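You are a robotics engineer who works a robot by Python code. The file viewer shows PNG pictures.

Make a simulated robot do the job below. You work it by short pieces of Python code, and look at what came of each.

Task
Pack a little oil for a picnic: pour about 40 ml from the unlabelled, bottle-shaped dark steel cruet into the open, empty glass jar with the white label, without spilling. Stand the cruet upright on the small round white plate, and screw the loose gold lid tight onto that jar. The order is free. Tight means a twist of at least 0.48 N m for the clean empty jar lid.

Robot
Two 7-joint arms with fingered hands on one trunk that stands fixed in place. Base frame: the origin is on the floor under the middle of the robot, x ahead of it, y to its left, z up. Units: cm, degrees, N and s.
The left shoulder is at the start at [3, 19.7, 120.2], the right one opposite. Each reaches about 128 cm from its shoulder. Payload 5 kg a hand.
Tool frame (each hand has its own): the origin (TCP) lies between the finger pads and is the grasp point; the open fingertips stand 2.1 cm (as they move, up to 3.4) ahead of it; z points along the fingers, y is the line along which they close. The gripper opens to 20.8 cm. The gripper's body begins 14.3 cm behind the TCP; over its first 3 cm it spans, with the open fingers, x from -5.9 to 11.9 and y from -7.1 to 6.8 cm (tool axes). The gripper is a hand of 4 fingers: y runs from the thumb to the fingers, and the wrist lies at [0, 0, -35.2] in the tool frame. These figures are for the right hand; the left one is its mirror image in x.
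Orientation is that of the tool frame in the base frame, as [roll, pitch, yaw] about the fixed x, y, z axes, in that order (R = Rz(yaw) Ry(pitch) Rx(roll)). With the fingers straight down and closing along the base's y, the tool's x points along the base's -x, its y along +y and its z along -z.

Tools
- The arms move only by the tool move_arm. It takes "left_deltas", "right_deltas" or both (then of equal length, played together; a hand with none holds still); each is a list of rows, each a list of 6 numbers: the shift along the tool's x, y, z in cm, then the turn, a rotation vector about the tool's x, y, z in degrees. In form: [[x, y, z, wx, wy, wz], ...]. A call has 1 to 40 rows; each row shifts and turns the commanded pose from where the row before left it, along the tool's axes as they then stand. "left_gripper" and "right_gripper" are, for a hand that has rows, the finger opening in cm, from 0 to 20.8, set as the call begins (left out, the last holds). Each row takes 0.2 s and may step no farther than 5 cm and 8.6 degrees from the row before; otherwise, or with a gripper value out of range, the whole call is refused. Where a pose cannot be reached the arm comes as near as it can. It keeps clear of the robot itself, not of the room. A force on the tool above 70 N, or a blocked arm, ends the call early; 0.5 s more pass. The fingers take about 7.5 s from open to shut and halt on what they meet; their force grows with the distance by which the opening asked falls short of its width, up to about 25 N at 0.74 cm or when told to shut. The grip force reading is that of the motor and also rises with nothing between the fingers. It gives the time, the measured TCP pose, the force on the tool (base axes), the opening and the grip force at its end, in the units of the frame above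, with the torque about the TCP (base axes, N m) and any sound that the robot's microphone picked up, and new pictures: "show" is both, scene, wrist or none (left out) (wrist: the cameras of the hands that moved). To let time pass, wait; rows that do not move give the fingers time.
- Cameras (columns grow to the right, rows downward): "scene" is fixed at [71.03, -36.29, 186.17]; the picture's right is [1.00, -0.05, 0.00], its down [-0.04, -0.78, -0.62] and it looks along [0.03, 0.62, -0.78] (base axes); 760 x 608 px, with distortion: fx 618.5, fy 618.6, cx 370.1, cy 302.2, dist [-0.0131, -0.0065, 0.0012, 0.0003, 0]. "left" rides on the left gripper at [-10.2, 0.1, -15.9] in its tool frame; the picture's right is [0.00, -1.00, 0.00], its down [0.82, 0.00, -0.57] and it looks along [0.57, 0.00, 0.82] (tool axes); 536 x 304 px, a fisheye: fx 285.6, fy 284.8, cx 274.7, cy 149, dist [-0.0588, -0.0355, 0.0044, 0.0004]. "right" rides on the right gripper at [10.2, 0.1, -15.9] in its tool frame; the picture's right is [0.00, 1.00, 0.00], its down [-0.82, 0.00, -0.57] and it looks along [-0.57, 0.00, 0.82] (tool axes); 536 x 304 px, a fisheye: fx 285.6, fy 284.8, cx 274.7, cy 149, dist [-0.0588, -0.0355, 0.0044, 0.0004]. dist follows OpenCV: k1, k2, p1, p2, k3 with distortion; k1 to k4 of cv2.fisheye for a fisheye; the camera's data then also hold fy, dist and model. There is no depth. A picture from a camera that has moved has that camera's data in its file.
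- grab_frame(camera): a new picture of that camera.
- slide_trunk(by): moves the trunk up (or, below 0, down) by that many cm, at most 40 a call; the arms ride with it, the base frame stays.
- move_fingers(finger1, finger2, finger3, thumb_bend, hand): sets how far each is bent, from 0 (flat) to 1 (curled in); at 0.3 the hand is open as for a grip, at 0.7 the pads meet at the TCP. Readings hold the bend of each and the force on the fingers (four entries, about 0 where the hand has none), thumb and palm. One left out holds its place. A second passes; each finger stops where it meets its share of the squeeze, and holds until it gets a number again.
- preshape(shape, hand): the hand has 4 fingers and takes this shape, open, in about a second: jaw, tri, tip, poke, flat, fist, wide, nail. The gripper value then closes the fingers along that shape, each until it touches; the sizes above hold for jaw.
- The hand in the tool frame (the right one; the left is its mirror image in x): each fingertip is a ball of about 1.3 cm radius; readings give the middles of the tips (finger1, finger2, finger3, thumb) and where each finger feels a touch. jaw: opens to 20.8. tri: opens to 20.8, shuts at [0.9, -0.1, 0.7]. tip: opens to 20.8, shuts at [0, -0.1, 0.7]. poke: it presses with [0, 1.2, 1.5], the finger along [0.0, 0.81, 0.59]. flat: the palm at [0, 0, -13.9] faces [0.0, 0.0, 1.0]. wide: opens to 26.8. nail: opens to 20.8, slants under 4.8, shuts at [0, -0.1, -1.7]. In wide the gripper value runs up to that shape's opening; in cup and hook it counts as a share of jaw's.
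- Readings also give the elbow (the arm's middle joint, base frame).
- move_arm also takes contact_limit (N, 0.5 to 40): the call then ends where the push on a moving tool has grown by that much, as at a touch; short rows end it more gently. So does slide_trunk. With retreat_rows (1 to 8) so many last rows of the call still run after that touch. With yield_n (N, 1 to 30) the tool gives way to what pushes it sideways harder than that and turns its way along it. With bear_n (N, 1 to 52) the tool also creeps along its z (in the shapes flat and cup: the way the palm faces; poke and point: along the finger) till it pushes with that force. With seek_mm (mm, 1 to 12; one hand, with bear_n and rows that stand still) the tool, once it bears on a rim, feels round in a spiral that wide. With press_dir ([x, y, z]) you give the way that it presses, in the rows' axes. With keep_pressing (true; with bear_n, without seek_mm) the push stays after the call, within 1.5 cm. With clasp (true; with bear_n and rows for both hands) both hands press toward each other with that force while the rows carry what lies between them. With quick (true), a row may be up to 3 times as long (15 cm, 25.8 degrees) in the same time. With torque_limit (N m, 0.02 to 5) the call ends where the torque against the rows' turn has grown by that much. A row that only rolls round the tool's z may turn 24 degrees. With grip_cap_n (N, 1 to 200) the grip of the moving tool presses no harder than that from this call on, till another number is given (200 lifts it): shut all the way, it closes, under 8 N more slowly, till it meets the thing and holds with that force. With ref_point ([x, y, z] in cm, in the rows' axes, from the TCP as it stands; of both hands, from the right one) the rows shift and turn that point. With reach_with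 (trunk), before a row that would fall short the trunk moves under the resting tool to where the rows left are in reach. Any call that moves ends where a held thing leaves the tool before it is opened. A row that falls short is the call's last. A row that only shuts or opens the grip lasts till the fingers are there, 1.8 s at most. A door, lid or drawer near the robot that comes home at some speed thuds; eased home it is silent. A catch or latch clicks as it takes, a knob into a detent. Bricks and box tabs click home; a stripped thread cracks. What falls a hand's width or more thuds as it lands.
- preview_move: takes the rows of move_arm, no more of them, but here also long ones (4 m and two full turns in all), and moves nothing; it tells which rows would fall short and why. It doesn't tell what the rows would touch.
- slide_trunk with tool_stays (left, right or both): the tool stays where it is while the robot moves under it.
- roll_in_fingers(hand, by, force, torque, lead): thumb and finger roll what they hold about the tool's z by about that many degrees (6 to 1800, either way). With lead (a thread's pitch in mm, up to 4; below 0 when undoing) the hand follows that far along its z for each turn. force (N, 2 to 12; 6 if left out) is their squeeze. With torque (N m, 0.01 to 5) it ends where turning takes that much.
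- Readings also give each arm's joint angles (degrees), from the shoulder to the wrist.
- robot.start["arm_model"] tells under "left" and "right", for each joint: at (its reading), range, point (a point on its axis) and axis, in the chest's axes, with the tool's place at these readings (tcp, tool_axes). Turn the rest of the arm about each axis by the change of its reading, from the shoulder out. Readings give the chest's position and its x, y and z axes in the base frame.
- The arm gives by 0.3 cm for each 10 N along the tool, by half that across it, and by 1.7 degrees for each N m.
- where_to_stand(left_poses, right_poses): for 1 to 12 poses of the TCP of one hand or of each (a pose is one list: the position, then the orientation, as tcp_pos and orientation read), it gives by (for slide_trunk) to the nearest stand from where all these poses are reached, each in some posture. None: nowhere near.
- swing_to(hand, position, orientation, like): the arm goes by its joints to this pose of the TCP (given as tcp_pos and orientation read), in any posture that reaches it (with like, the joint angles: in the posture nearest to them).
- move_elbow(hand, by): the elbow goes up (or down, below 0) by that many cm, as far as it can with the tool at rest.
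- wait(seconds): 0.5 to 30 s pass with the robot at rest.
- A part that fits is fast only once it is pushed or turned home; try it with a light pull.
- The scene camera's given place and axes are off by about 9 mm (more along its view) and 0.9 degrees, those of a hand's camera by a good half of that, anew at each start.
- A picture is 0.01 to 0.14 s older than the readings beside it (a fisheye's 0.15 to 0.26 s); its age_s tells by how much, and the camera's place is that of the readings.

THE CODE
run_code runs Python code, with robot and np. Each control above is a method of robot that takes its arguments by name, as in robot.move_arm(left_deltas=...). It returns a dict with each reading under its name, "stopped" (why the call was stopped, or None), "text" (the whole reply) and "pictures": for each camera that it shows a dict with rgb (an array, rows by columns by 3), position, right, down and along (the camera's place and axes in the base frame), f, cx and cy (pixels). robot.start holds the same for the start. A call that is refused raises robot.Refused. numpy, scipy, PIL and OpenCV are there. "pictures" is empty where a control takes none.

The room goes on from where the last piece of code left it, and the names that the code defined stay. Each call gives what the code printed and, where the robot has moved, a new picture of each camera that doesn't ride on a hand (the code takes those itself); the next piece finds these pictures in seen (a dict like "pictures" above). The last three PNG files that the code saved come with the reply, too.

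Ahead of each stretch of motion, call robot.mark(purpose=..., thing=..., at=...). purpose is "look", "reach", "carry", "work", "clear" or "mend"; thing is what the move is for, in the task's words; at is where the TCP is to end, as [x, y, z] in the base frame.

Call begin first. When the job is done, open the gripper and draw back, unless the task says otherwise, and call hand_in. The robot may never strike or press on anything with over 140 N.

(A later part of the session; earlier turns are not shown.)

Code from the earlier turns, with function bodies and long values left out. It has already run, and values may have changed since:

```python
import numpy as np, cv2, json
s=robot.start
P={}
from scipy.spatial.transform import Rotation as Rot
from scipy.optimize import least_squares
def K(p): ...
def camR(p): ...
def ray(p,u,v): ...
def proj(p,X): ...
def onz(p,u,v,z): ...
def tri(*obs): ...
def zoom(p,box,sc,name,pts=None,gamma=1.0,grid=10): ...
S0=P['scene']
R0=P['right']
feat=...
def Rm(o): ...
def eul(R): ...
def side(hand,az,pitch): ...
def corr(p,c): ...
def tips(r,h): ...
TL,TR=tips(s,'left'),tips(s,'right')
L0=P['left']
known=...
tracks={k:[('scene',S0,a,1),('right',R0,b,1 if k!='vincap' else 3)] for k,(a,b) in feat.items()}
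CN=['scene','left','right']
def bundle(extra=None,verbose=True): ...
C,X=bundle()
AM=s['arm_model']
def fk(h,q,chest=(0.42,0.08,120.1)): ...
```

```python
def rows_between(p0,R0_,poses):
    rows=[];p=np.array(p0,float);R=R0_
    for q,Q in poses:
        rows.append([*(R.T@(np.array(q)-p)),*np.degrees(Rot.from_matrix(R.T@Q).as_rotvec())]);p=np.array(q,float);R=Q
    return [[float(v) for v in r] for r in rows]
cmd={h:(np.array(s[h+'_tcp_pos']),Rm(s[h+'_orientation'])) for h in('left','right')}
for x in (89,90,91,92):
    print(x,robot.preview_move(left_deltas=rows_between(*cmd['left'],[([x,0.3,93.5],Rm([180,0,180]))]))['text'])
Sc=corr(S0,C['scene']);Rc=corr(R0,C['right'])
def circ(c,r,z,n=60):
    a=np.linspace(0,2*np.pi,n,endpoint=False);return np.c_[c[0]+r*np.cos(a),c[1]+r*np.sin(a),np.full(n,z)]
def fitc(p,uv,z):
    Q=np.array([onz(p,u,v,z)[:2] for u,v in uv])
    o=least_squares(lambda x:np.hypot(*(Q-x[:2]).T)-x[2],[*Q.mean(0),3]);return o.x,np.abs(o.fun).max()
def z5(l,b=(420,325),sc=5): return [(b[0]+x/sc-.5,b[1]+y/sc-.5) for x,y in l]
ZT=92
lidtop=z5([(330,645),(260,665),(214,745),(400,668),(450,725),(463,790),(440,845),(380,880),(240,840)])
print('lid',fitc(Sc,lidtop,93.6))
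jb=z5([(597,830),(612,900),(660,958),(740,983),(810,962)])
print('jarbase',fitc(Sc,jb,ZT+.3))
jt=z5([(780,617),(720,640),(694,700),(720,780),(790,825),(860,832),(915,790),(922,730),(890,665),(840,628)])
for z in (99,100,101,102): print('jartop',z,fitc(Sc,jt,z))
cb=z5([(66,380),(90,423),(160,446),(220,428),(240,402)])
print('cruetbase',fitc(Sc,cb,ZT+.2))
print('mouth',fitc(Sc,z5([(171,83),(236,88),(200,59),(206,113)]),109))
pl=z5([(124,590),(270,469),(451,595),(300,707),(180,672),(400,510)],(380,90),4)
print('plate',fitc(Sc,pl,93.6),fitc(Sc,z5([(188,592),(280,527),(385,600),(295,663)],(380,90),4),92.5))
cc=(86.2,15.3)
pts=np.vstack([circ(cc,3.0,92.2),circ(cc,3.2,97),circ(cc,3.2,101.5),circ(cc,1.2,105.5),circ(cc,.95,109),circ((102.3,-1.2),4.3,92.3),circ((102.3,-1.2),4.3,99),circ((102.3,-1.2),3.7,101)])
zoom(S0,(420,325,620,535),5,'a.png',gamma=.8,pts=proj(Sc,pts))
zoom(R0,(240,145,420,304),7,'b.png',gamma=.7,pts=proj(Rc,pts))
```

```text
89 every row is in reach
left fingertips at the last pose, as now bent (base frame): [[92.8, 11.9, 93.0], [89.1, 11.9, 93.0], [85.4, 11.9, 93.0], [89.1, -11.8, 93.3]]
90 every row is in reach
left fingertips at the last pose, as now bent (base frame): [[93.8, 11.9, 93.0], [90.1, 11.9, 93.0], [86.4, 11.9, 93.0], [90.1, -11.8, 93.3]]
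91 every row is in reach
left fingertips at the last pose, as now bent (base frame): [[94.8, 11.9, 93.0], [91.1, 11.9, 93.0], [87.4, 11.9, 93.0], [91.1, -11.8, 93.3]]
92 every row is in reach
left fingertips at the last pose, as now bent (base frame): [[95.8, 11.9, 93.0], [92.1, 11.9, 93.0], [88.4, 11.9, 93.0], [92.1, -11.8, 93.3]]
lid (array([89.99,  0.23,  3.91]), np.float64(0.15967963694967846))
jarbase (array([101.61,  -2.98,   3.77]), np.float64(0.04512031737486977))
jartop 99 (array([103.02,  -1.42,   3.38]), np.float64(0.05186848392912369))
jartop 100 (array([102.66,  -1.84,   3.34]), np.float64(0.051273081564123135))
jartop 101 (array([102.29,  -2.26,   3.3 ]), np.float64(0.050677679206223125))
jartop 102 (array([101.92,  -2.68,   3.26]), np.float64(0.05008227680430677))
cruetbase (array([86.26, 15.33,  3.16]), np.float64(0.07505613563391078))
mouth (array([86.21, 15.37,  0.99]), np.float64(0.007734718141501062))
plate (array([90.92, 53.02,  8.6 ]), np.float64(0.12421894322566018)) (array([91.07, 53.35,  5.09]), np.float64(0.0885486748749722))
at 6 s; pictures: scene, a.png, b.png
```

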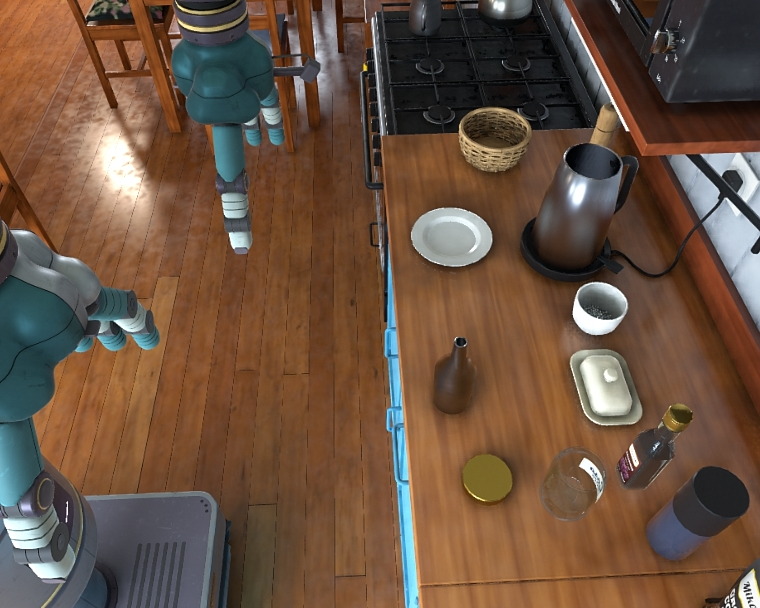

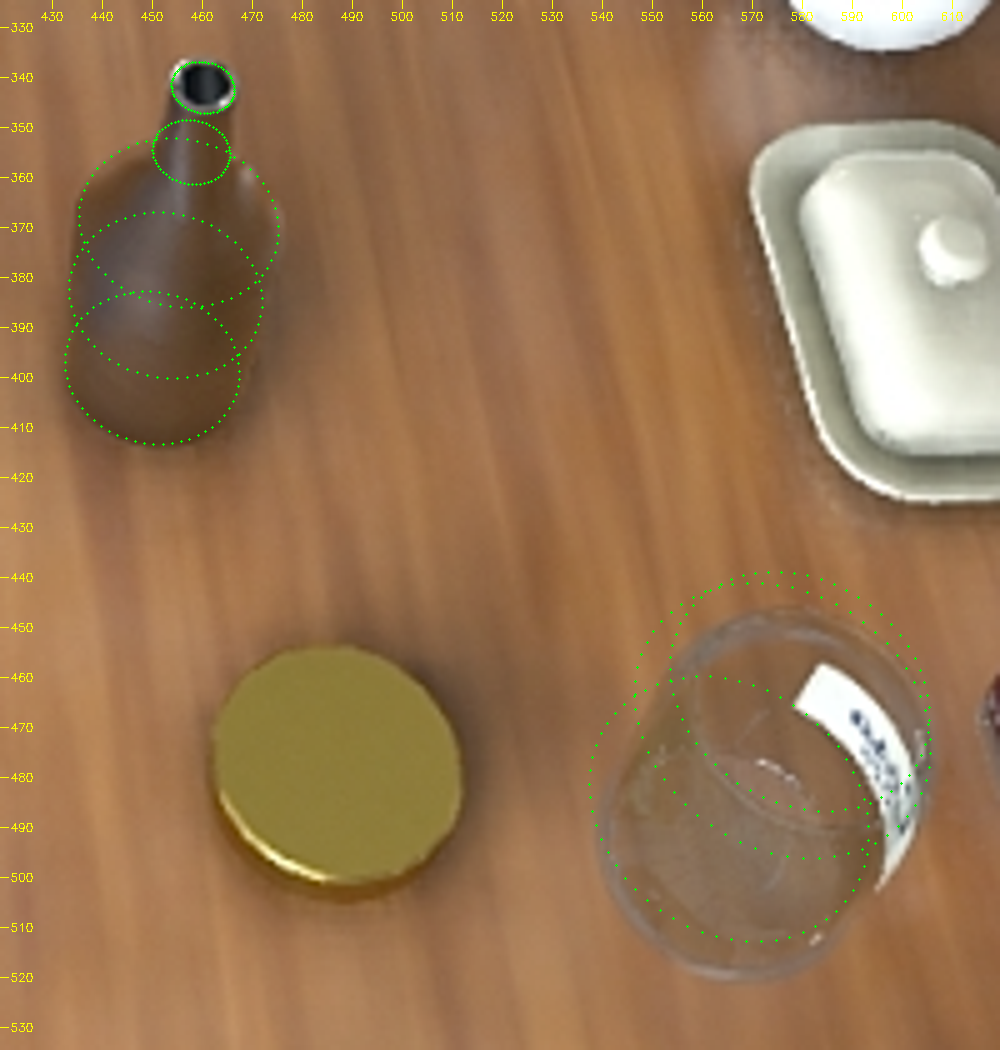

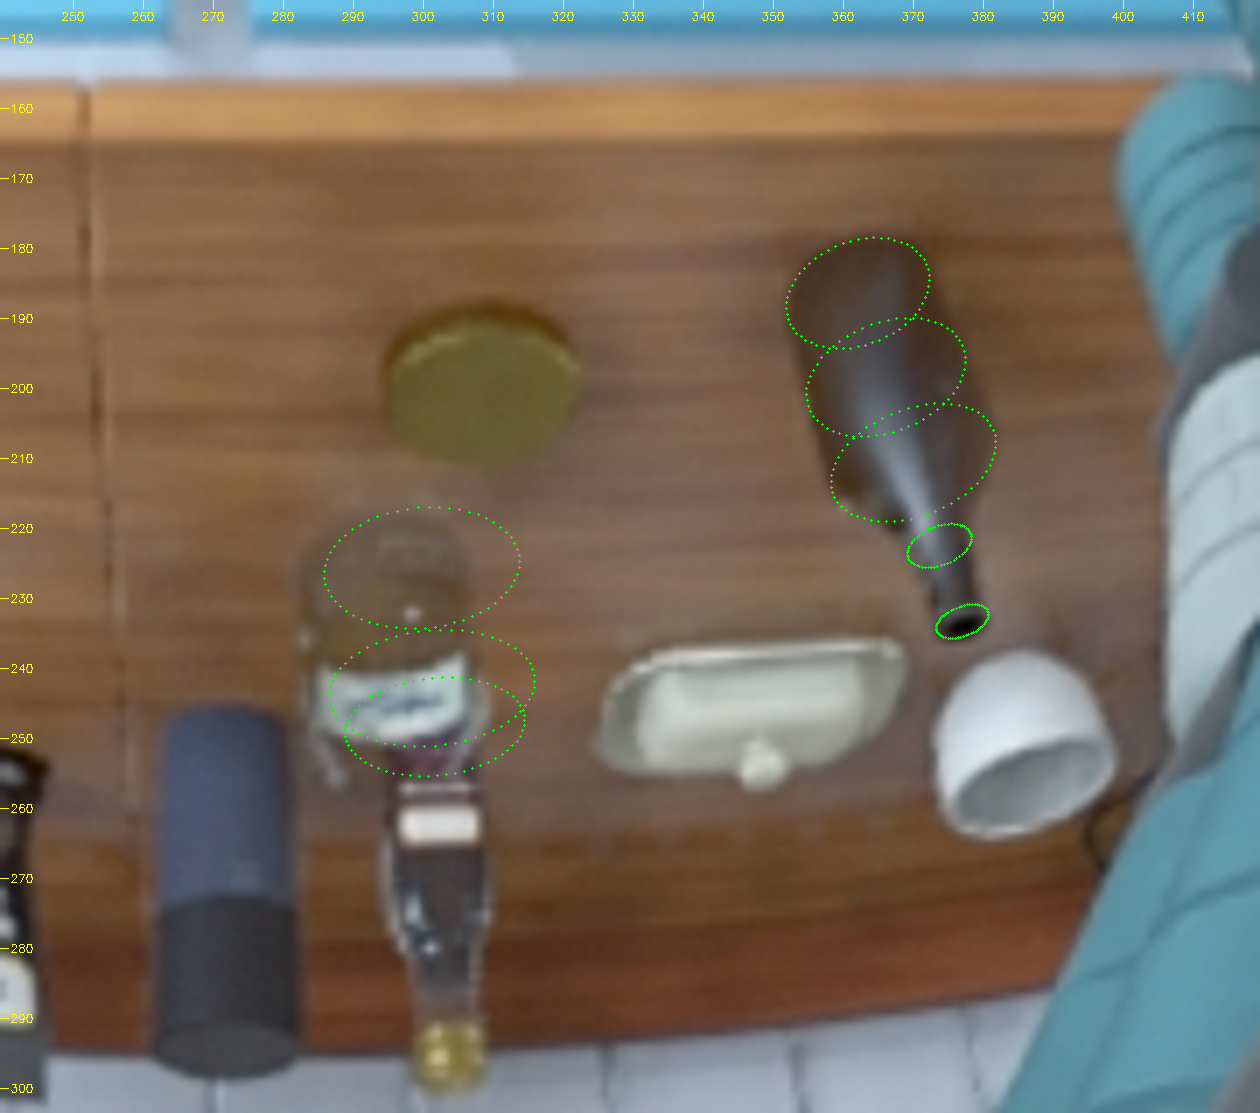

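```python
from scipy.spatial.transform import Slerp, RotationSpline
from scipy.interpolate import PchipInterpolator, CubicSpline
def sideR(az,pitch): return side('left',az,pitch)   # tool x downward
def path(start,wps,n,knots=None):
    ps=[np.array(start[0],float)]+[np.array(w[0],float) for w in wps]; Rs=Rot.from_matrix([start[1]]+[w[1] for w in wps])
    if knots is None:
        d=[max(np.linalg.norm(ps[i+1]-ps[i])/5,np.degrees((Rs[i].inv()*Rs[i+1]).magnitude())/8.6,1e-3) for i in range(len(ps)-1)]
        knots=np.r_[0,np.cumsum(d)]/np.sum(d)
    t=np.arange(1,n+1)/n; u=np.clip(0.25*t+0.75*(3*t**2-2*t**3),0,knots[-1])
    Pp=PchipInterpolator(knots,np.array(ps))(u); RR=Slerp(knots,Rs)(u).as_matrix()
    return list(zip(Pp,RR))
def pose(r,h): return np.array(r[h+'_tcp_pos'],float),Rm(r[h+'_orientation'])
def brief(r,hs=('left','right')):
    print('t',r.get('clock'),'stopped:',r['stopped'],{k:v for k,v in r.items() if not k.startswith(('left_','right_')) and k not in('text','pictures','stopped','clock','chest axes')})
    for h in hs: print(h,{k[len(h)+1:]:v for k,v in r.items() if k.startswith(h+'_')})
def go(left=None,right=None,preview=False,**kw):
    global last
    a={}
    if left is not None: a['left_deltas']=rows_between(*cmd['left'],left)
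    if right is not None: a['right_deltas']=rows_between(*cmd['right'],right)
    if preview:
        for k,v in a.items(): v=np.array(v);print(k,'max step',np.linalg.norm(v[:,:3],axis=1).max().round(2),np.linalg.norm(v[:,3:],axis=1).max().round(2))
        print(robot.preview_move(**a)['text']);return
    r=robot.move_arm(**a,**kw); last=r
    for h,pp in(('left',left),('right',right)):
        if pp is not None: cmd[h]=pose(r,h) if r['stopped'] else (np.array(pp[-1][0]),pp[-1][1])
    return r
r=robot.wait(seconds=0.5); cmd={h:pose(r,h) for h in('left','right')}
RJ=sideR(50,26); GJ=np.array([101.6,-3,97.4])
RCu=sideR(-25,14); GC=np.array([86.2,15.3,97.8])
pl_=path(cmd['left'],[(GC-15*RCu[:,2],RCu)],18); pr_=path(cmd['right'],[(GJ-15*RJ[:,2],RJ)],18)
go(pl_+[(GC-2*RCu[:,2],RCu)],pr_+[(GJ-2*RJ[:,2],RJ)],preview=True)
go(pl_,pr_,preview=True)
for p,R in pr_[::3]+pr_[-1:]: print(p,'cam',p+R@[11.9,0,-15.9],'wrist',p+R@[0,0,-35])
for p,R in pl_[::3]+pl_[-1:]: print(p,'wrist',p+R@[0,0,-35])
```

```text
left_deltas max step 13.0 6.05
right_deltas max step 13.0 6.05
every row is in reach
left fingertips at the last pose, as now bent (base frame): [[90.9, 25.9, 101.9], [90.1, 26.3, 98.3], [89.3, 26.7, 94.7], [79.9, 4.9, 98.3]]
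right fingertips at the last pose, as now bent (base frame): [[90.9, 2.4, 94.6], [91.9, 3.7, 97.9], [93.0, 4.9, 101.3], [109.7, -11.7, 98.1]]
left_deltas max step 2.49 6.05
right_deltas max step 4.3 6.05
every row is in reach
left fingertips at the last pose, as now bent (base frame): [[79.5, 31.3, 105.0], [78.7, 31.6, 101.4], [77.9, 32.0, 97.9], [68.5, 10.2, 101.5]]
right fingertips at the last pose, as now bent (base frame): [[83.4, -6.5, 100.3], [84.4, -5.3, 103.6], [85.5, -4.0, 107.0], [102.2, -20.6, 103.7]]
[ 45.22  -9.52 131.67] cam [ 32.99  -9.86 147.31] wrist [ 44.47  -9.82 166.66]
[ 51.54 -10.02 128.  ] cam [ 37.46 -12.63 141.77] wrist [ 46.25 -12.83 162.49]
[ 61.23 -10.8  122.37] cam [ 45.34 -16.91 132.59] wrist [ 49.78 -18.17 154.61]
[ 72.29 -11.68 115.96] cam [ 55.94 -21.54 121.44] wrist [ 55.52 -24.91 143.69]
[ 82.66 -12.51 109.94] cam [ 67.5  -25.32 110.72] wrist [ 63.02 -31.38 131.92]
[ 90.33 -13.12 105.49] cam [ 77.   -27.61 102.87] wrist [ 70.03 -35.95 122.57]
[ 92.93 -13.33 103.98] cam [ 80.39 -28.27 100.25] wrist [ 72.71 -37.43 119.32]
[ 55.32  34.82 124.63] wrist [ 54.44  35.03 159.62]
[ 57.66  33.05 121.56] wrist [ 50.95  34.75 155.87]
[ 61.26  30.33 116.85] wrist [ 46.19  34.74 148.13]
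[ 65.35  27.24 111.47] wrist [ 42.37  35.12 136.66]
[ 69.2   24.33 106.43] wrist [ 41.01  35.57 123.86]
[ 72.04  22.18 102.7 ] wrist [ 41.66  35.78 113.52]
[ 73.01  21.45 101.43] wrist [ 42.23  35.8  109.9 ]
at 7 s; pictures: scene
```

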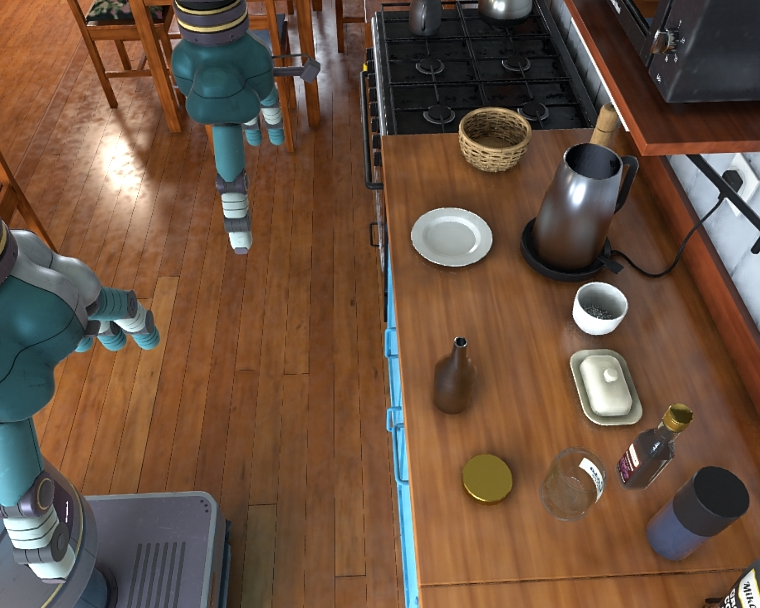

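```python
robot.mark(purpose='reach',thing='glass jar (right hand) and dark steel cruet (left hand)',at=[float(v) for v in (GJ-2*RJ[:,2])])
r1=go(pl_,pr_,left_gripper=12,right_gripper=13,show='both'); brief(r1)
P1={c:robot.grab_frame(camera=c)['pictures'][c] for c in CN}
JC=np.array([101.6,-3.0])
model=np.vstack([circ(cc,3.0,92.2),circ(cc,3.2,101.5),circ(cc,.95,109),circ(JC,3.8,92.3),circ(JC,3.5,102.7),circ((90,.23),3.9,93.6)])
for h in('left','right'): zoom(P1[h],(0,0,536,304),2.5,h+'.png',pts=proj(corr(P1[h],C[h]),model),grid=20,gamma=.8)
```

```text
t 16.0 stopped: None {"left joints allow a turn about the tool's z of": [260.0, -250.0], "right joints allow a turn about the tool's z of": [360.0, -50.0], 'trunk travel left (down, up)': [-5.5, 43.5], 'chest position': [0.49, 0.06, 120.07]}
left {'tcp_pos': [72.9, 21.32, 101.77], 'orientation': [-179.4, 76.0, 155.8], 'ft_force': [0.2, 0.1, 0.8], 'ft_torque': [-0.01, -0.02, 0.04], 'finger_gap': 12.07, 'grasp_force': 0.1, 'shape': 'jaw', 'bend': [0.47, 0.47, 0.47, 0.47], 'finger forces': [0.0, 0.1, 0.1, 0.0, 0.1, 0.0], 'fingertips': [[-3.72, 7.28, 0.85], [-0.02, 7.21, 0.88], [3.72, 7.16, 0.85], [-0.03, -7.56, 0.56]], 'joint angles': [58.3, 38.1, 37.4, 135.6, -44.0, -44.3, 62.6], 'elbow': [22.24, 56.21, 144.59]}
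right {'tcp_pos': [92.72, -13.43, 104.05], 'orientation': [179.8, 64.2, -130.4], 'ft_force': [0.3, -0.8, 0.3], 'ft_torque': [-0.04, 0.01, -0.01], 'finger_gap': 12.9, 'grasp_force': 0.0, 'shape': 'jaw', 'bend': [0.45, 0.45, 0.45, 0.45], 'finger forces': [0.1, 0.0, 0.0, 0.1, 0.0, 0.1], 'fingertips': [[3.68, 7.71, 0.76], [-0.01, 7.73, 0.78], [-3.71, 7.66, 0.72], [0.0, -8.16, 0.64]], 'joint angles': [46.7, 54.9, 52.3, 90.0, 6.0, 20.0, -173.6], 'elbow': [33.3, -53.56, 134.79]}
at 16 s; pictures: scene, left.png, right.png
```

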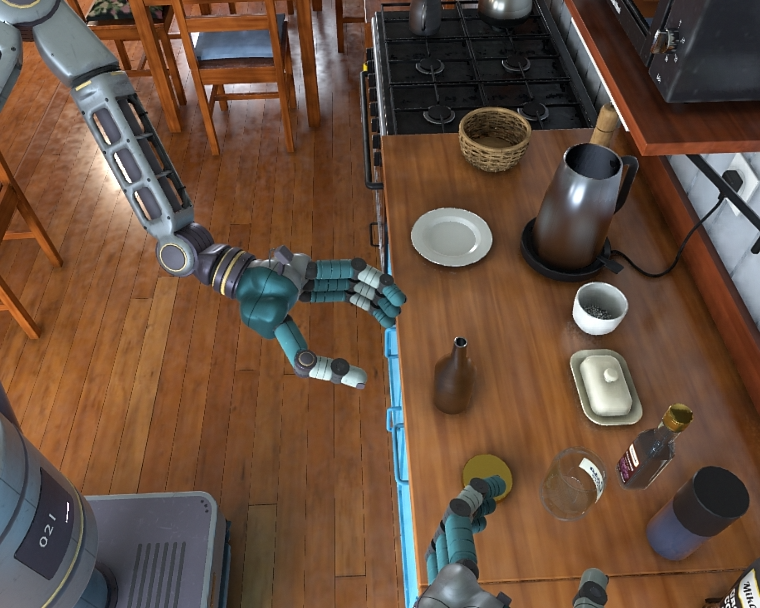

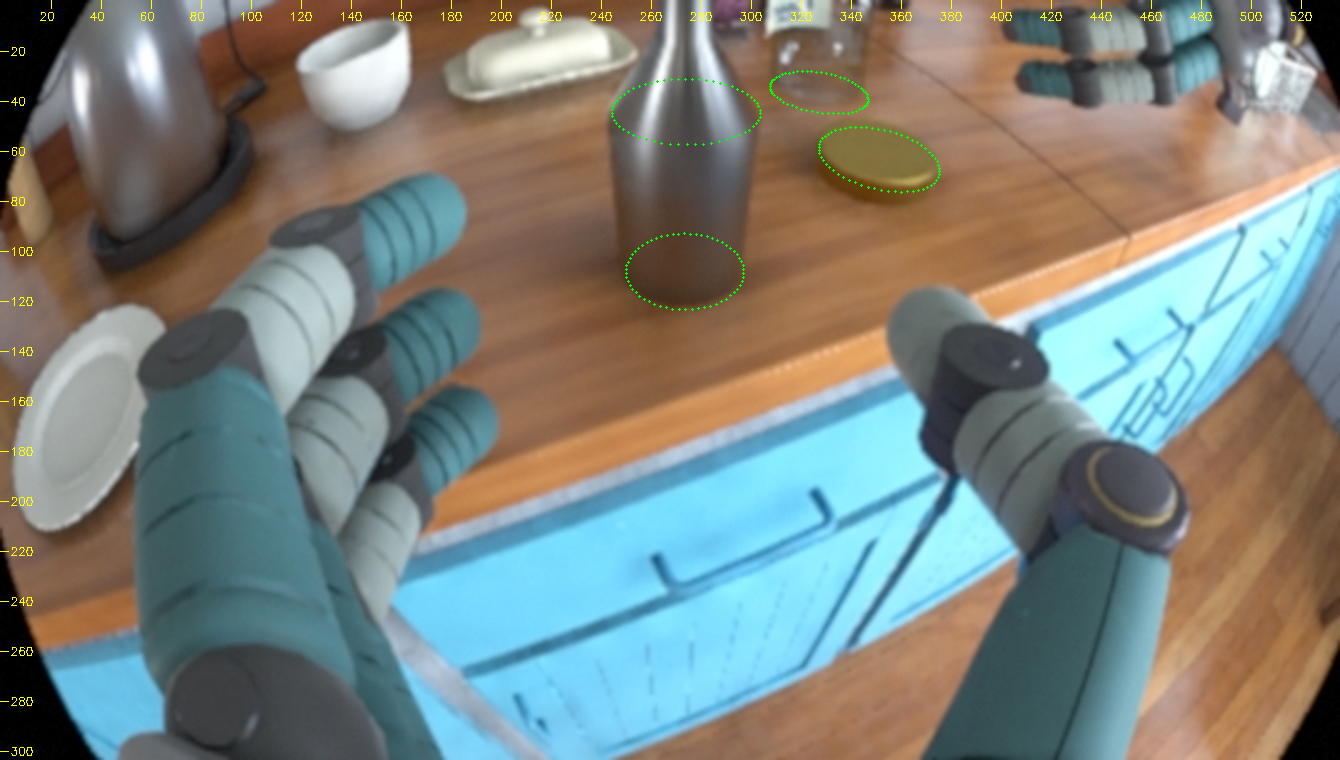

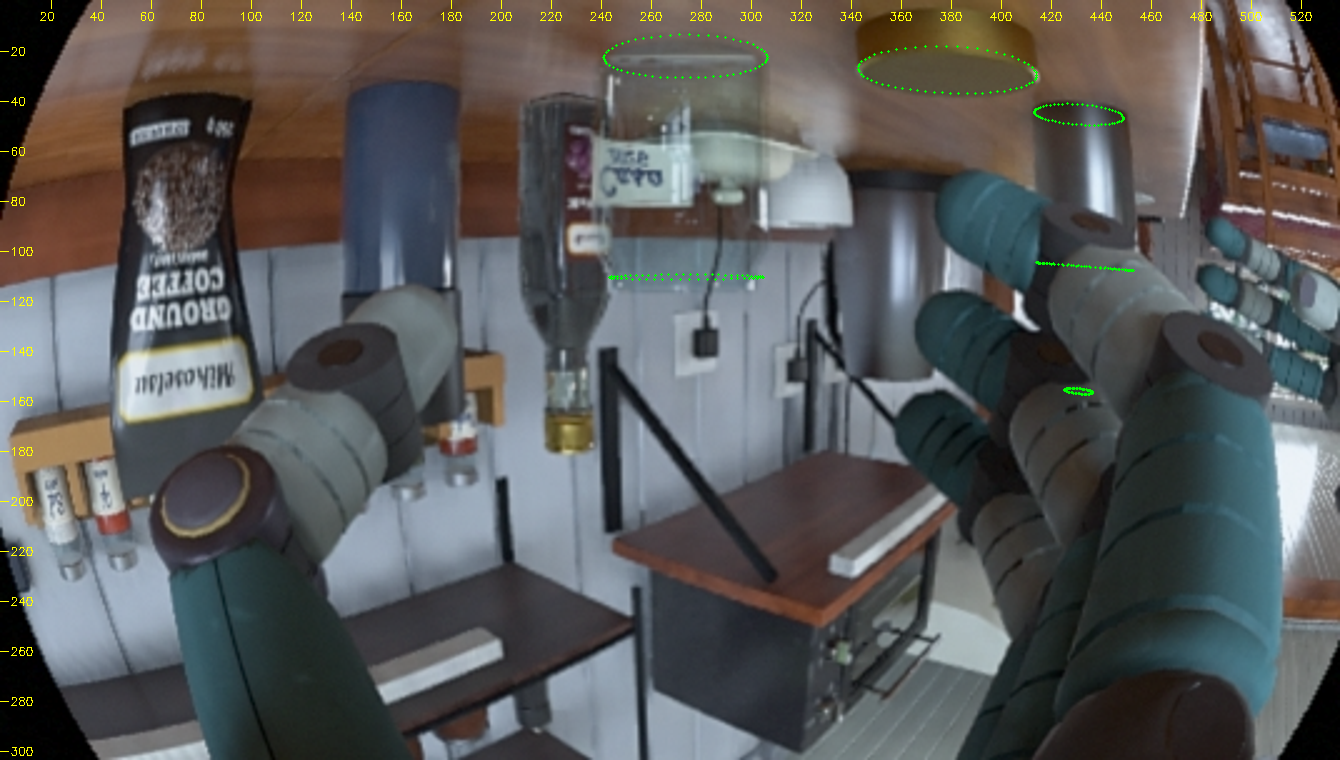

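```python
def avg(c,n=6):
    ps=[robot.grab_frame(camera=c)['pictures'][c] for _ in range(n)]
    p=dict(ps[-1]);p['rgb']=np.mean([q['rgb'] for q in ps],0).round().astype(np.uint8);return p
P1={c:avg(c,3) for c in CN}
zoom(P1['right'],(200,0,430,190),6,'a.png',gamma=.9)
zoom(P1['left'],(190,0,470,135),5,'b.png',gamma=.8)
zoom(P1['scene'],(230,230,430,410),6,'c.png',pts=proj(Sc,tips(r1,'left')))
print(proj(Sc,tips(r1,'left')),proj(Sc,tips(r1,'right')))
for h in('left','right'):
    for g in('left','right'): print(h,g,proj(corr(P1[h],C[h]),tips(r1,g)).tolist())
```

```text
[[396.94 298.98]
 [391.58 310.91]
 [386.19 322.08]
 [356.27 377.92]] [[477.31 523.43]
 [486.7  505.36]
 [496.88 487.16]
 [595.48 582.2 ]]
left left [[167.26985323381786, 86.8944192015861], [176.50237350288603, 132.90261114597564], [185.59955176035874, 172.55993550214023], [378.4709914308686, 136.25208177917412]]
left right [[415.94847963203705, 32.35114455041965], [410.692176063854, 11.763634356673663], [404.71314306306454, -9.691984275490654], [398.74257732417277, -11.131050558555586]]
right left [[479.6104696635583, 130.77695116381383], [483.7607335093659, 111.87375256791876], [487.2617373143995, 93.15250354504667], [522.4104775356766, 118.27219699346912]]
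right right [[390.89760011117, 85.5543708690013], [381.6827928079427, 131.56131641823868], [371.3442498709617, 171.14253610244745], [163.21251272011443, 132.78963074256316]]
at 16 s; pictures: a.png, b.png, c.png
```

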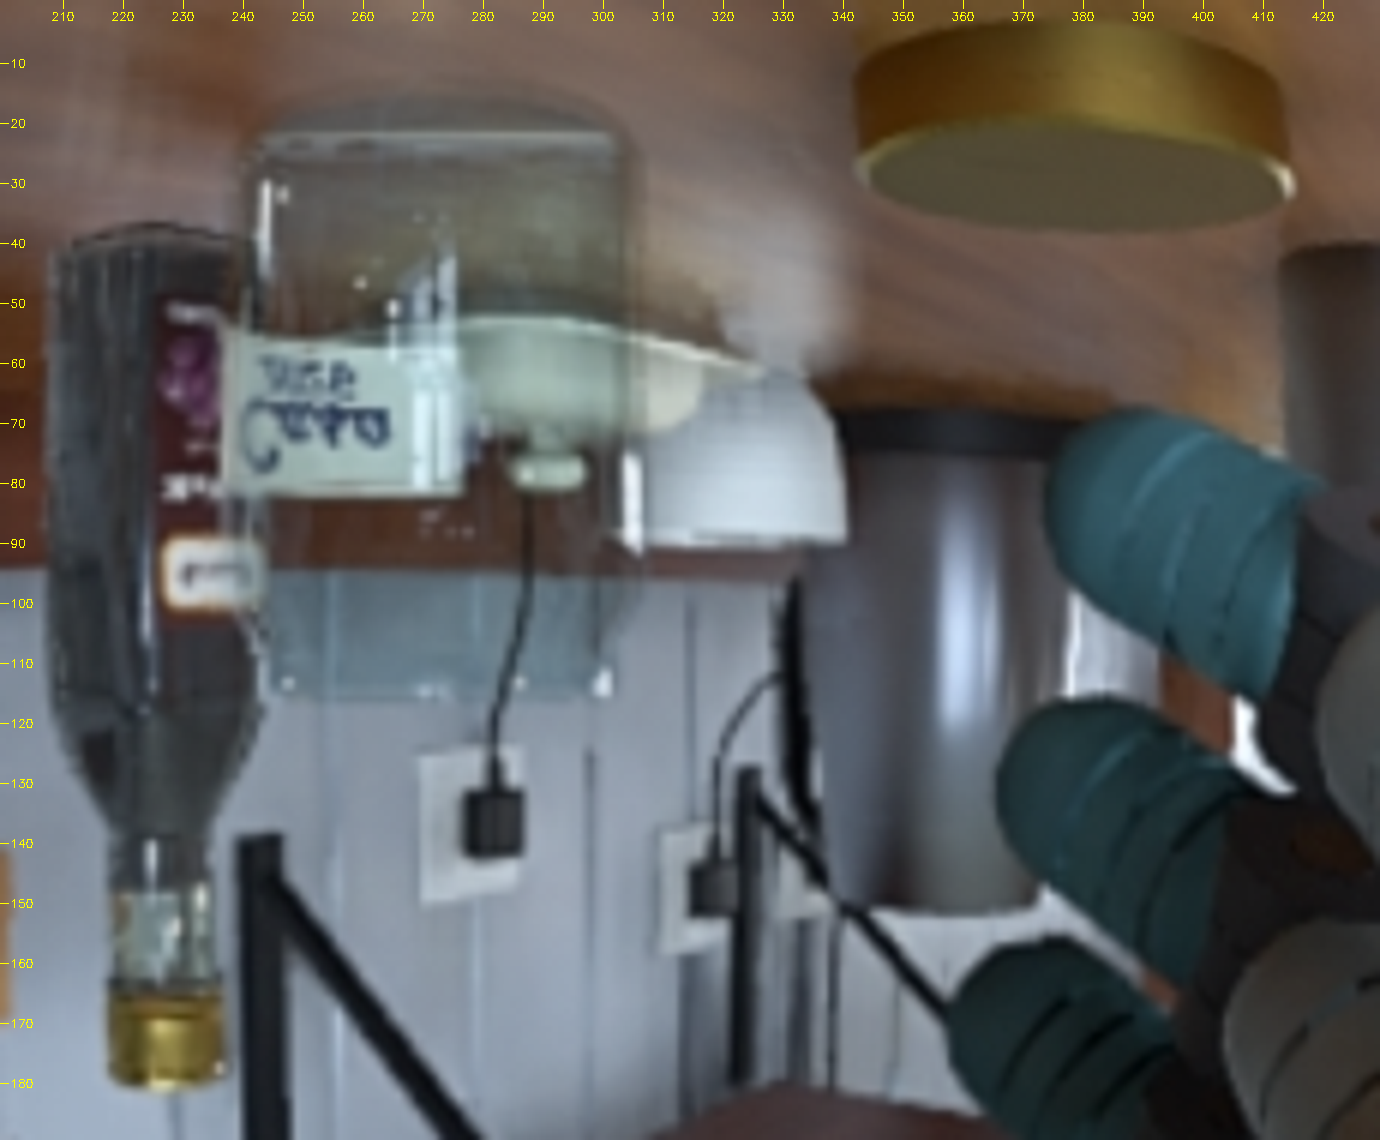

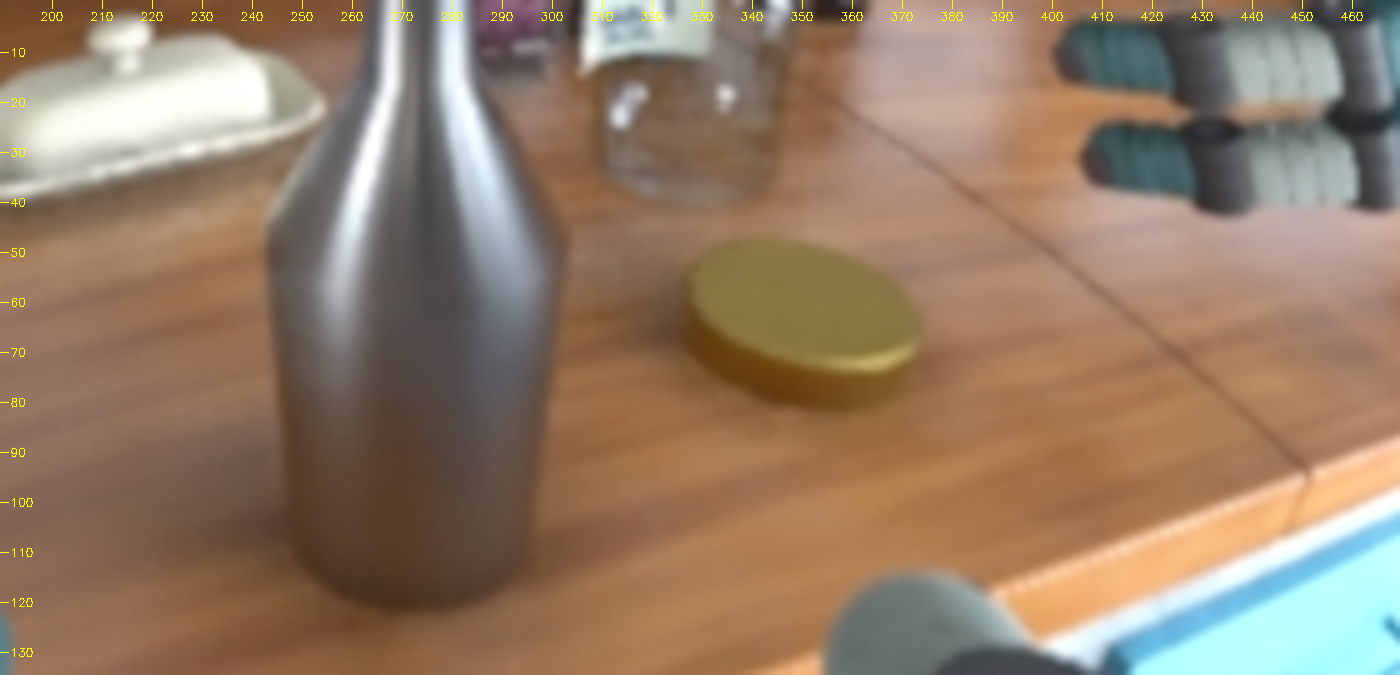

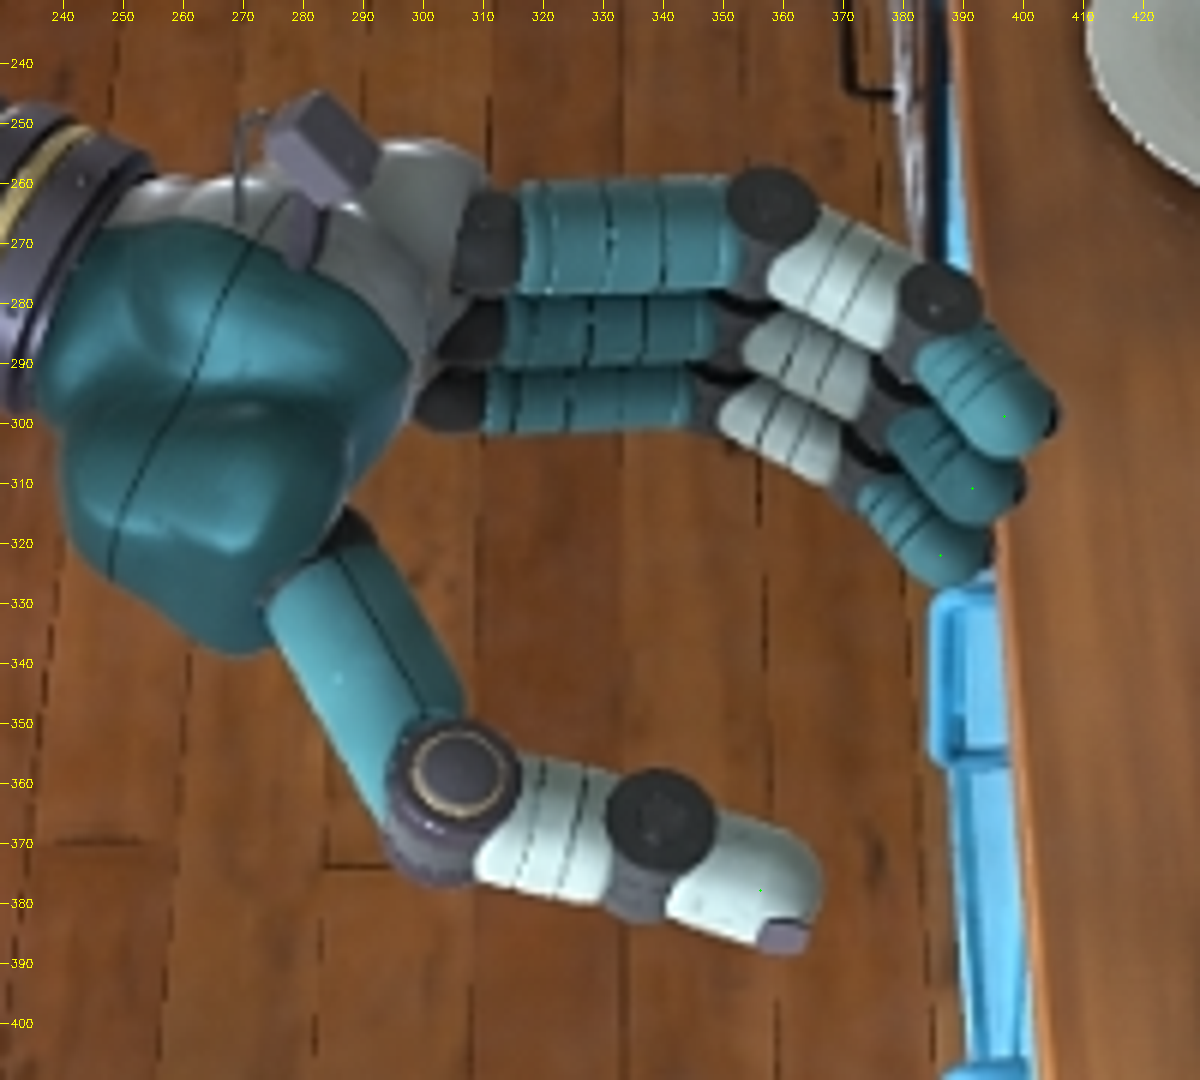

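```python
S1,L1,R1=P1['scene'],P1['left'],P1['right']
tl,tr=tips(r1,'left'),tips(r1,'right')
known+=[('scene',S1,tl[0],(396.5,297.7),1),('scene',S1,tl[1],(391.5,309.3),1),('scene',S1,tl[2],(386.5,320),1),('scene',S1,tl[3],(357.5,376),1.5),('scene',S1,tr[2],(496,486),1.5),('scene',S1,tr[3],(594,581),2),
('left',L1,tr[0],(413.5,31),1.5),('left',L1,tr[1],(408.3,10.5),1.5),('left',L1,tl[0],(169.5,86),2),('left',L1,tl[1],(176,131),2),('left',L1,tl[2],(185,169),2),
('right',R1,tr[0],(390.5,85),2),('right',R1,tr[1],(381,131.5),2),('right',R1,tr[2],(371,170.5),2),('right',R1,tl[1],(484,111),2),('right',R1,tl[2],(487.5,92.5),2)]
tracks['lid']+=[('left',L1,(350,59.5),1),('right',R1,(379.5,29.5),1)]
tracks['knob']+=[('left',L1,(213.8,5),1),('right',R1,(290.7,79.5),1)]
tracks['seam']+=[('left',L1,(451.3,93.7),1)]
tracks['bowl']+=[('left',L1,(141,17),1.5),('right',R1,(321.5,89.5),1.5)]
tracks['vincap']+=[('right',R1,(227,179),1)]
C,X=bundle()
Sc=corr(S0,C['scene']);Rc=corr(R1,C['right']);Lc=corr(L1,C['left'])
ZT=X['seam'][2]
print('lid',fitc(Sc,lidtop,X['lid'][2]),'jarbase',fitc(Sc,jb,ZT+.5),'cruetbase',fitc(Sc,cb,ZT+.2))
def rz(p,u,v,c):
    o,d=ray(p,u,v);t=((np.array(c)-o[:2])@d[:2])/(d[:2]@d[:2]);q=o+t*d;e=q[:2]-c
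    return round(float(np.sign(d[0]*e[1]-d[1]*e[0])*np.linalg.norm(e)),2),round(float(q[2]),2)
JC=fitc(Sc,jb,ZT+.5)[0][:2];cc=X['mouth'][:2]
print('jar',[rz(Rc,u,v,JC) for u,v in [(239,30),(307,30),(238,60),(307,60),(238,95),(307,95),(243,112),(302,112),(272,116)]])
print('cruet',[rz(Lc,u,v,cc) for u,v in [(247.5,105),(296,105),(245,80),(299.5,80),(242.7,48),(303.3,48),(252,30),(294,30),(263,13),(284.5,13),(264.5,1),(284,1)]])
print('lid',[rz(Rc,u,v,X['lid'][:2]) for u,v in [(342,14),(412.5,17),(342.5,28),(415,31)]])
def ontool(p,uv,r,h,x):
    o,d=ray(p,*uv);t0,R=pose(r,h);o=R.T@(o-t0);d=R.T@d;return o+d*(x-o[0])/d[0]
print('finger joints',[ontool(Sc,uv,r1,'left',-5) for uv in[(311,264),(358,263.5),(386,279.5)]],'thumb',[ontool(Sc,uv,r1,'left',-1.7) for uv in[(305.5,358),(339.5,366)]])
```

```text
rms 0.5271957980340019 max 1.647716663427368
scene [ 0.37  0.98 -1.14  0.17  0.69 -0.21]
left [-0.    0.03 -0.66  0.36 -0.31 -0.13]
right [-0.07 -0.03  0.07  0.48 -0.37  0.16]
mouth [ 86.25  15.14 109.08] [0.2  0.28 0.38]
lid [89.99  0.12 93.81] [0.11 0.15 0.13]
knob [112.78  15.39  97.65] [0.19 0.17 0.19]
seam [ 78.36 -15.    92.07] [0.15 0.15 0.25]
flask [116.04 -10.01 109.99] [0.36 0.23 0.52]
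bowl [114.6   29.72  99.01] [0.24 0.24 0.26]
vincap [112.88  -0.59 113.38] [0.17 0.17 0.17]
lid (array([89.98, -0.11,  3.9 ]), np.float64(0.15558110043796436)) jarbase (array([101.57,  -3.33,   3.77]), np.float64(0.04446242278799062)) cruetbase (array([86.26, 15.04,  3.16]), np.float64(0.07438882100301969))
jar [(-3.76, 93.36), (4.0, 93.39), (-3.83, 96.96), (3.93, 96.99), (-3.83, 100.96), (3.91, 100.99), (-3.28, 102.89), (3.35, 102.92), (-0.02, 103.39)]
cruet [(3.27, 92.54), (-2.93, 92.53), (3.37, 96.49), (-3.11, 96.51), (3.4, 100.91), (-3.26, 100.95), (2.31, 103.06), (-2.14, 103.08), (1.13, 105.04), (-1.08, 105.06), (0.96, 106.45), (-1.0, 106.47)]
lid [(-3.86, 92.19), (3.86, 92.29), (-3.9, 93.82), (3.96, 93.89)]
finger joints [array([ -5.  ,   4.99, -14.37]), array([-5.  ,  9.34, -7.59]), array([-5.  ,  8.85, -2.13])] thumb [array([-1.7 , -9.4 , -7.81]), array([-1.7 , -8.03, -2.51])]
at 16 s; pictures: none, as the robot has not moved
```

```python
from scipy.spatial import cKDTree
ZT=92.15; JC=np.array([101.55,-3.2]); cc=np.array([86.25,15.15]); LID=np.array([90.0,0.05])
def seg(a,b,r,n=7): return [[*(np.array(a)+(np.array(b)-np.array(a))*t),r] for t in np.linspace(0,1,n)]
def knee(b,d,sg,l1=8.05,l2=5.5):
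    b,d=np.array(b),np.array(d);v=d-b;L=min(np.linalg.norm(v),l1+l2-1e-3);u=v/np.linalg.norm(v);a=(l1**2-l2**2+L*L)/(2*L);return b+a*u+sg*np.sqrt(l1**2-a*a)*np.array([u[1],-u[0]])
def handS(h,p,R,ty):
    S=[];m=1 if h=='right' else -1
    for x,y in zip((3.7*m,0,-3.7*m),ty[:3]):
        d=(y+(1.6 if y<8 else .3),-2.15);k=knee((5,-14.4),d,1)
        S+=seg((x,5,-14.4),(x,*k),1.5)+seg((x,*k),(x,*d),1.45)+seg((x,*d),(x,y,.8),1.33,4)
    d=(-ty[3]-.5,-2.5);k=knee((-4.5,-14.4),d,-1)
    S+=seg((0,-4.5,-14.4),(0,*k),1.8)+seg((0,*k),(0,*d),1.7)+seg((0,*d),(0,-ty[3],.6),1.5,4)
    for x in np.linspace(-4.6,4.6,7):
        for y in np.linspace(-5.7,5.5,8):
            for z in(-15.8,-18,-20.5):S.append([x,y,z,1.6])
    S+=seg((0,0,-23),(0,0,-36),4.5)+seg((6*m,0,-16.6),(10*m,0,-16.6),.7,4)+[[10.65*m,0,-16.55,1.7]]
    S=np.array(S);S[:,:3]=S[:,:3]@R.T+p;return S
def clear(A,B):
    D=np.linalg.norm(A[:,None,:3]-B[None,:,:3],axis=2)-A[:,None,3]-B[None,:,3];return D.min()
def revS(prof,o,R=np.eye(3)):
    hs=np.linspace(prof[0][0],prof[-1][0],24);rs=np.interp(hs,*zip(*prof))
    Q=np.vstack([circ((0,0),r,h,36) for h,r in zip(hs,rs)])@R.T+o;return np.c_[Q,np.zeros(len(Q))]
CP=[(0,3.1),(8.8,3.33),(12.9,1.1),(14.3,1.0),(16.95,1.0)];JP=[(0,3.85),(9,3.87),(10.4,3.32),(11.2,3.32)]
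def axR(a,deg): return Rot.from_rotvec(np.array(a,float)/np.linalg.norm(a)*np.radians(deg)).as_matrix()
Z=np.array([0,0,1.])
RJ=sideR(50,24);GJ=np.r_[JC,ZT+6.0];TJ=GJ-.6*RJ[:,2]
W=np.array([86.5,-11.]);TW=TJ+np.r_[W-JC,0]
HR=handS('right',TW,RJ,[4.9,5.15,4.8,5.35])
H0=handS('right',TJ,RJ,[6.5,6.5,6.5,6.8]);print('lid clear',clear(H0,revS([(0,3.9),(1.65,3.9)],np.r_[LID,ZT])),'table',(H0[:,2]-H0[:,3]).min()-ZT)
for az in (-10,-25,-40):
  for spin in (0,20,35):
    out=[]
    for th in (55,70,85,100,110):
        Rg=sideR(az,22);hz=np.array([np.cos(np.radians(az)),np.sin(np.radians(az)),0])
        Q=axR(hz,th)@axR(Z,-spin)
        a=Q@Z;mouth=np.r_[W,ZT+13.6]-0.8*np.cross(hz,Z);base=mouth-16.95*a
        R=Q@Rg;p=base+5.4*a-.6*R[:,2]
        HL=handS('left',p,R,[4.4,4.55,4.2,4.75]);CS=revS(CP,base,Q)
        out.append((th,round(clear(HL,HR),1),round(clear(CS,HR),1),round(clear(np.vstack([CS,HL]),revS(JP,np.r_[W,ZT])),1),round(min((HL[:,2]-HL[:,3]).min(),CS[:,2].min())-ZT,1)))
    print(az,spin,np.array(out).tolist(),R[:,2])
print('screw',min(clear(handS('left',np.r_[W,ZT+11.1+.75],Rm([180,0,y]),[3.7,5.2,3.7,5.4]),handS('right',TW,RJ,[4.9,5.15,11,5.35])) for y in range(0,360,10)))
RCu=sideR(-25,22);GC=np.r_[cc,ZT+5.4];TC=GC-.6*RCu[:,2]
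go([(TC,RCu)]*4,[(TJ,RJ),(TJ+3*Z,RJ),(TW+3*Z,RJ),(TW,RJ)],preview=True)
```

```text
lid clear 0.2576560390759346 table 1.2085344781072251
-10 0 [[55.0, -0.6, 0.6, 0.0, 0.2], [70.0, -1.1, 1.5, 0.4, 1.2], [85.0, -1.6, 2.6, 1.2, 3.0], [100.0, -1.3, 3.5, 1.8, 5.3], [110.0, -1.1, 3.7, 2.1, 6.4]] [0.97 0.19 0.13]
-10 20 [[55.0, 1.3, 0.6, 0.0, 1.3], [70.0, 1.8, 1.5, 0.4, 4.0], [85.0, 1.0, 2.6, 1.2, 5.9], [100.0, -0.6, 3.5, 1.8, 8.2], [110.0, -1.6, 3.7, 2.1, 9.9]] [ 0.94  0.3  -0.17]
-10 35 [[55.0, 2.1, 0.6, 0.1, 1.3], [70.0, 3.3, 1.5, 0.5, 4.5], [85.0, 3.2, 2.6, 1.2, 7.2], [100.0, 1.4, 3.5, 1.8, 10.3], [110.0, 0.1, 3.7, 2.1, 12.4]] [ 0.84  0.39 -0.37]
-25 0 [[55.0, 0.8, 1.9, 0.1, 0.2], [70.0, 0.2, 2.7, 0.5, 1.2], [85.0, -0.5, 3.5, 1.2, 3.0], [100.0, -0.9, 3.9, 1.8, 5.3], [110.0, -0.9, 4.0, 2.1, 6.4]] [ 0.99 -0.07  0.13]
-25 20 [[55.0, 2.1, 1.9, 0.1, 1.3], [70.0, 3.4, 2.7, 0.5, 4.0], [85.0, 2.2, 3.5, 1.2, 5.9], [100.0, 0.8, 3.9, 1.8, 8.2], [110.0, -0.1, 4.0, 2.1, 9.9]] [ 0.98  0.05 -0.17]
-25 35 [[55.0, 3.2, 1.9, 0.1, 1.3], [70.0, 4.0, 2.7, 0.5, 4.5], [85.0, 4.5, 3.6, 1.2, 7.2], [100.0, 2.6, 3.9, 1.8, 10.3], [110.0, 1.3, 4.0, 2.1, 12.4]] [ 0.91  0.16 -0.37]
-40 0 [[55.0, 2.0, 3.1, 0.0, 0.2], [70.0, 1.5, 3.8, 0.4, 1.2], [85.0, 0.8, 4.1, 1.2, 3.0], [100.0, 0.6, 4.2, 1.8, 5.3], [110.0, 0.7, 4.2, 2.1, 6.4]] [ 0.94 -0.33  0.13]
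-40 20 [[55.0, 3.2, 3.1, 0.0, 1.3], [70.0, 4.6, 3.8, 0.4, 4.0], [85.0, 3.2, 4.1, 1.2, 5.9], [100.0, 1.9, 4.2, 1.8, 8.2], [110.0, 1.0, 4.2, 2.1, 9.9]] [ 0.96 -0.21 -0.17]
-40 35 [[55.0, 4.0, 3.1, 0.1, 1.3], [70.0, 4.9, 3.8, 0.5, 4.5], [85.0, 5.5, 4.1, 1.2, 7.2], [100.0, 3.7, 4.2, 1.8, 10.3], [110.0, 2.5, 4.2, 2.1, 12.4]] [ 0.93 -0.08 -0.37]
screw 0.8883701472666028
left_deltas max step 14.57 8.0
right_deltas max step 16.95 2.0
every row is in reach
left fingertips at the last pose, as now bent (base frame): [[90.8, 20.9, 101.1], [89.6, 21.5, 97.7], [88.3, 22.1, 94.2], [83.1, 8.2, 97.8]]
right fingertips at the last pose, as now bent (base frame): [[79.6, -7.1, 94.7], [80.5, -5.9, 98.1], [81.5, -4.8, 101.5], [92.5, -16.2, 98.2]]
at 16 s; pictures: scene
```

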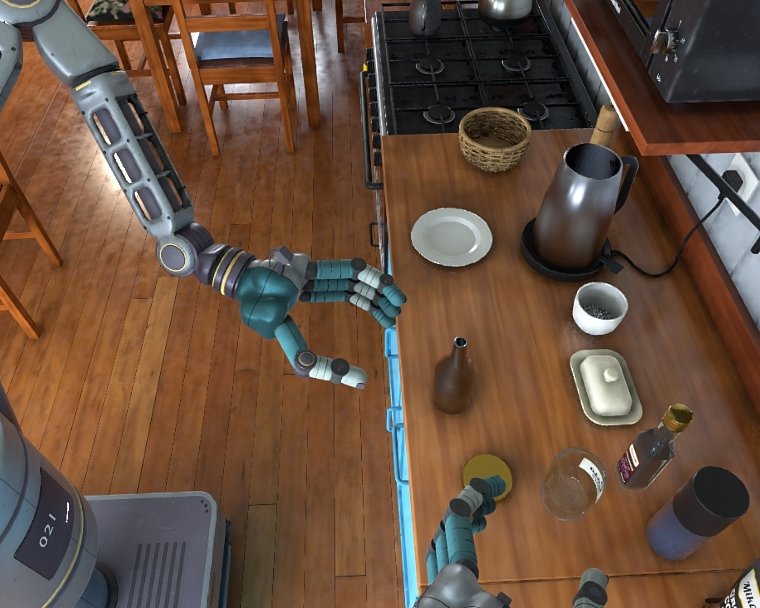

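```python
GJ=np.r_[JC,ZT+6.15];TJ=GJ-.6*RJ[:,2]
print('cmd vs meas',[(cmd[h][0]-pose(r1,h)[0]) for h in cmd])
robot.mark(purpose='reach',thing='glass jar (right hand) and dark steel cruet (left hand)',at=TJ.tolist())
r2=go(path(cmd['left'],[(TC,RCu)],10),path(cmd['right'],[(TJ,RJ)],10),left_gripper=9.5,right_gripper=10); brief(r2)
print('cmd vs meas',[(cmd[h][0]-pose(r2,h)[0]) for h in cmd])
def look(hs=('left','right'),model=None,n=2):
    Pn={c:avg(c,n) for c in CN}
    for h in hs: zoom(Pn[h],(0,0,536,304),2.5,h+'.png',pts=None if model is None else proj(corr(Pn[h],C[h]),model),grid=20,gamma=.8)
    return Pn
model=np.vstack([circ(cc,3.1,ZT),circ(cc,3.33,ZT+8.8),circ(JC,3.85,ZT+.3),circ(JC,3.32,ZT+11.2),circ(LID,3.9,93.8)])
P2=look(model=model)
```

```text
cmd vs meas [array([ 0.11,  0.13, -0.34]), array([ 0.21,  0.1 , -0.07])]
t 18.6 stopped: None {"left joints allow a turn about the tool's z of": [350.0, -250.0], "right joints allow a turn about the tool's z of": [360.0, -40.0], 'trunk travel left (down, up)': [-5.5, 43.5], 'chest position': [0.6, 0.01, 120.08]}
left {'tcp_pos': [85.86, 15.18, 98.01], 'orientation': [179.8, 67.9, 154.8], 'ft_force': [0.3, 0.2, 0.1], 'ft_torque': [0.0, 0.0, 0.02], 'finger_gap': 9.4, 'grasp_force': 0.2, 'shape': 'jaw', 'bend': [0.52, 0.52, 0.52, 0.52], 'finger forces': [0.0, 0.0, 0.0, 0.0, 0.1, 0.0], 'fingertips': [[-3.7, 5.96, 0.84], [0.01, 5.99, 0.78], [3.8, 5.93, 0.81], [-0.01, -6.29, 0.51]], 'joint angles': [39.2, 44.4, 32.6, 119.0, -26.1, -31.8, 56.6], 'elbow': [32.48, 49.99, 142.94]}
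right {'tcp_pos': [101.05, -3.68, 98.58], 'orientation': [-179.7, 65.9, -129.9], 'ft_force': [0.5, 0.7, 1.1], 'ft_torque': [-0.01, -0.02, 0.03], 'finger_gap': 10.0, 'grasp_force': 0.1, 'shape': 'jaw', 'bend': [0.51, 0.51, 0.51, 0.51], 'finger forces': [0.1, 0.0, 0.1, 0.0, 0.1, 0.0], 'fingertips': [[3.65, 6.36, 0.86], [0.04, 6.33, 0.76], [-3.72, 6.31, 0.81], [0.03, -6.56, 0.59]], 'joint angles': [38.0, 71.2, 57.6, 76.6, -22.8, 18.3, -153.2], 'elbow': [41.64, -48.25, 124.2]}
cmd vs meas [array([-0.11,  0.21, -0.24]), array([ 0.15,  0.06, -0.04])]
at 19 s; pictures: scene, left.png, right.png
```

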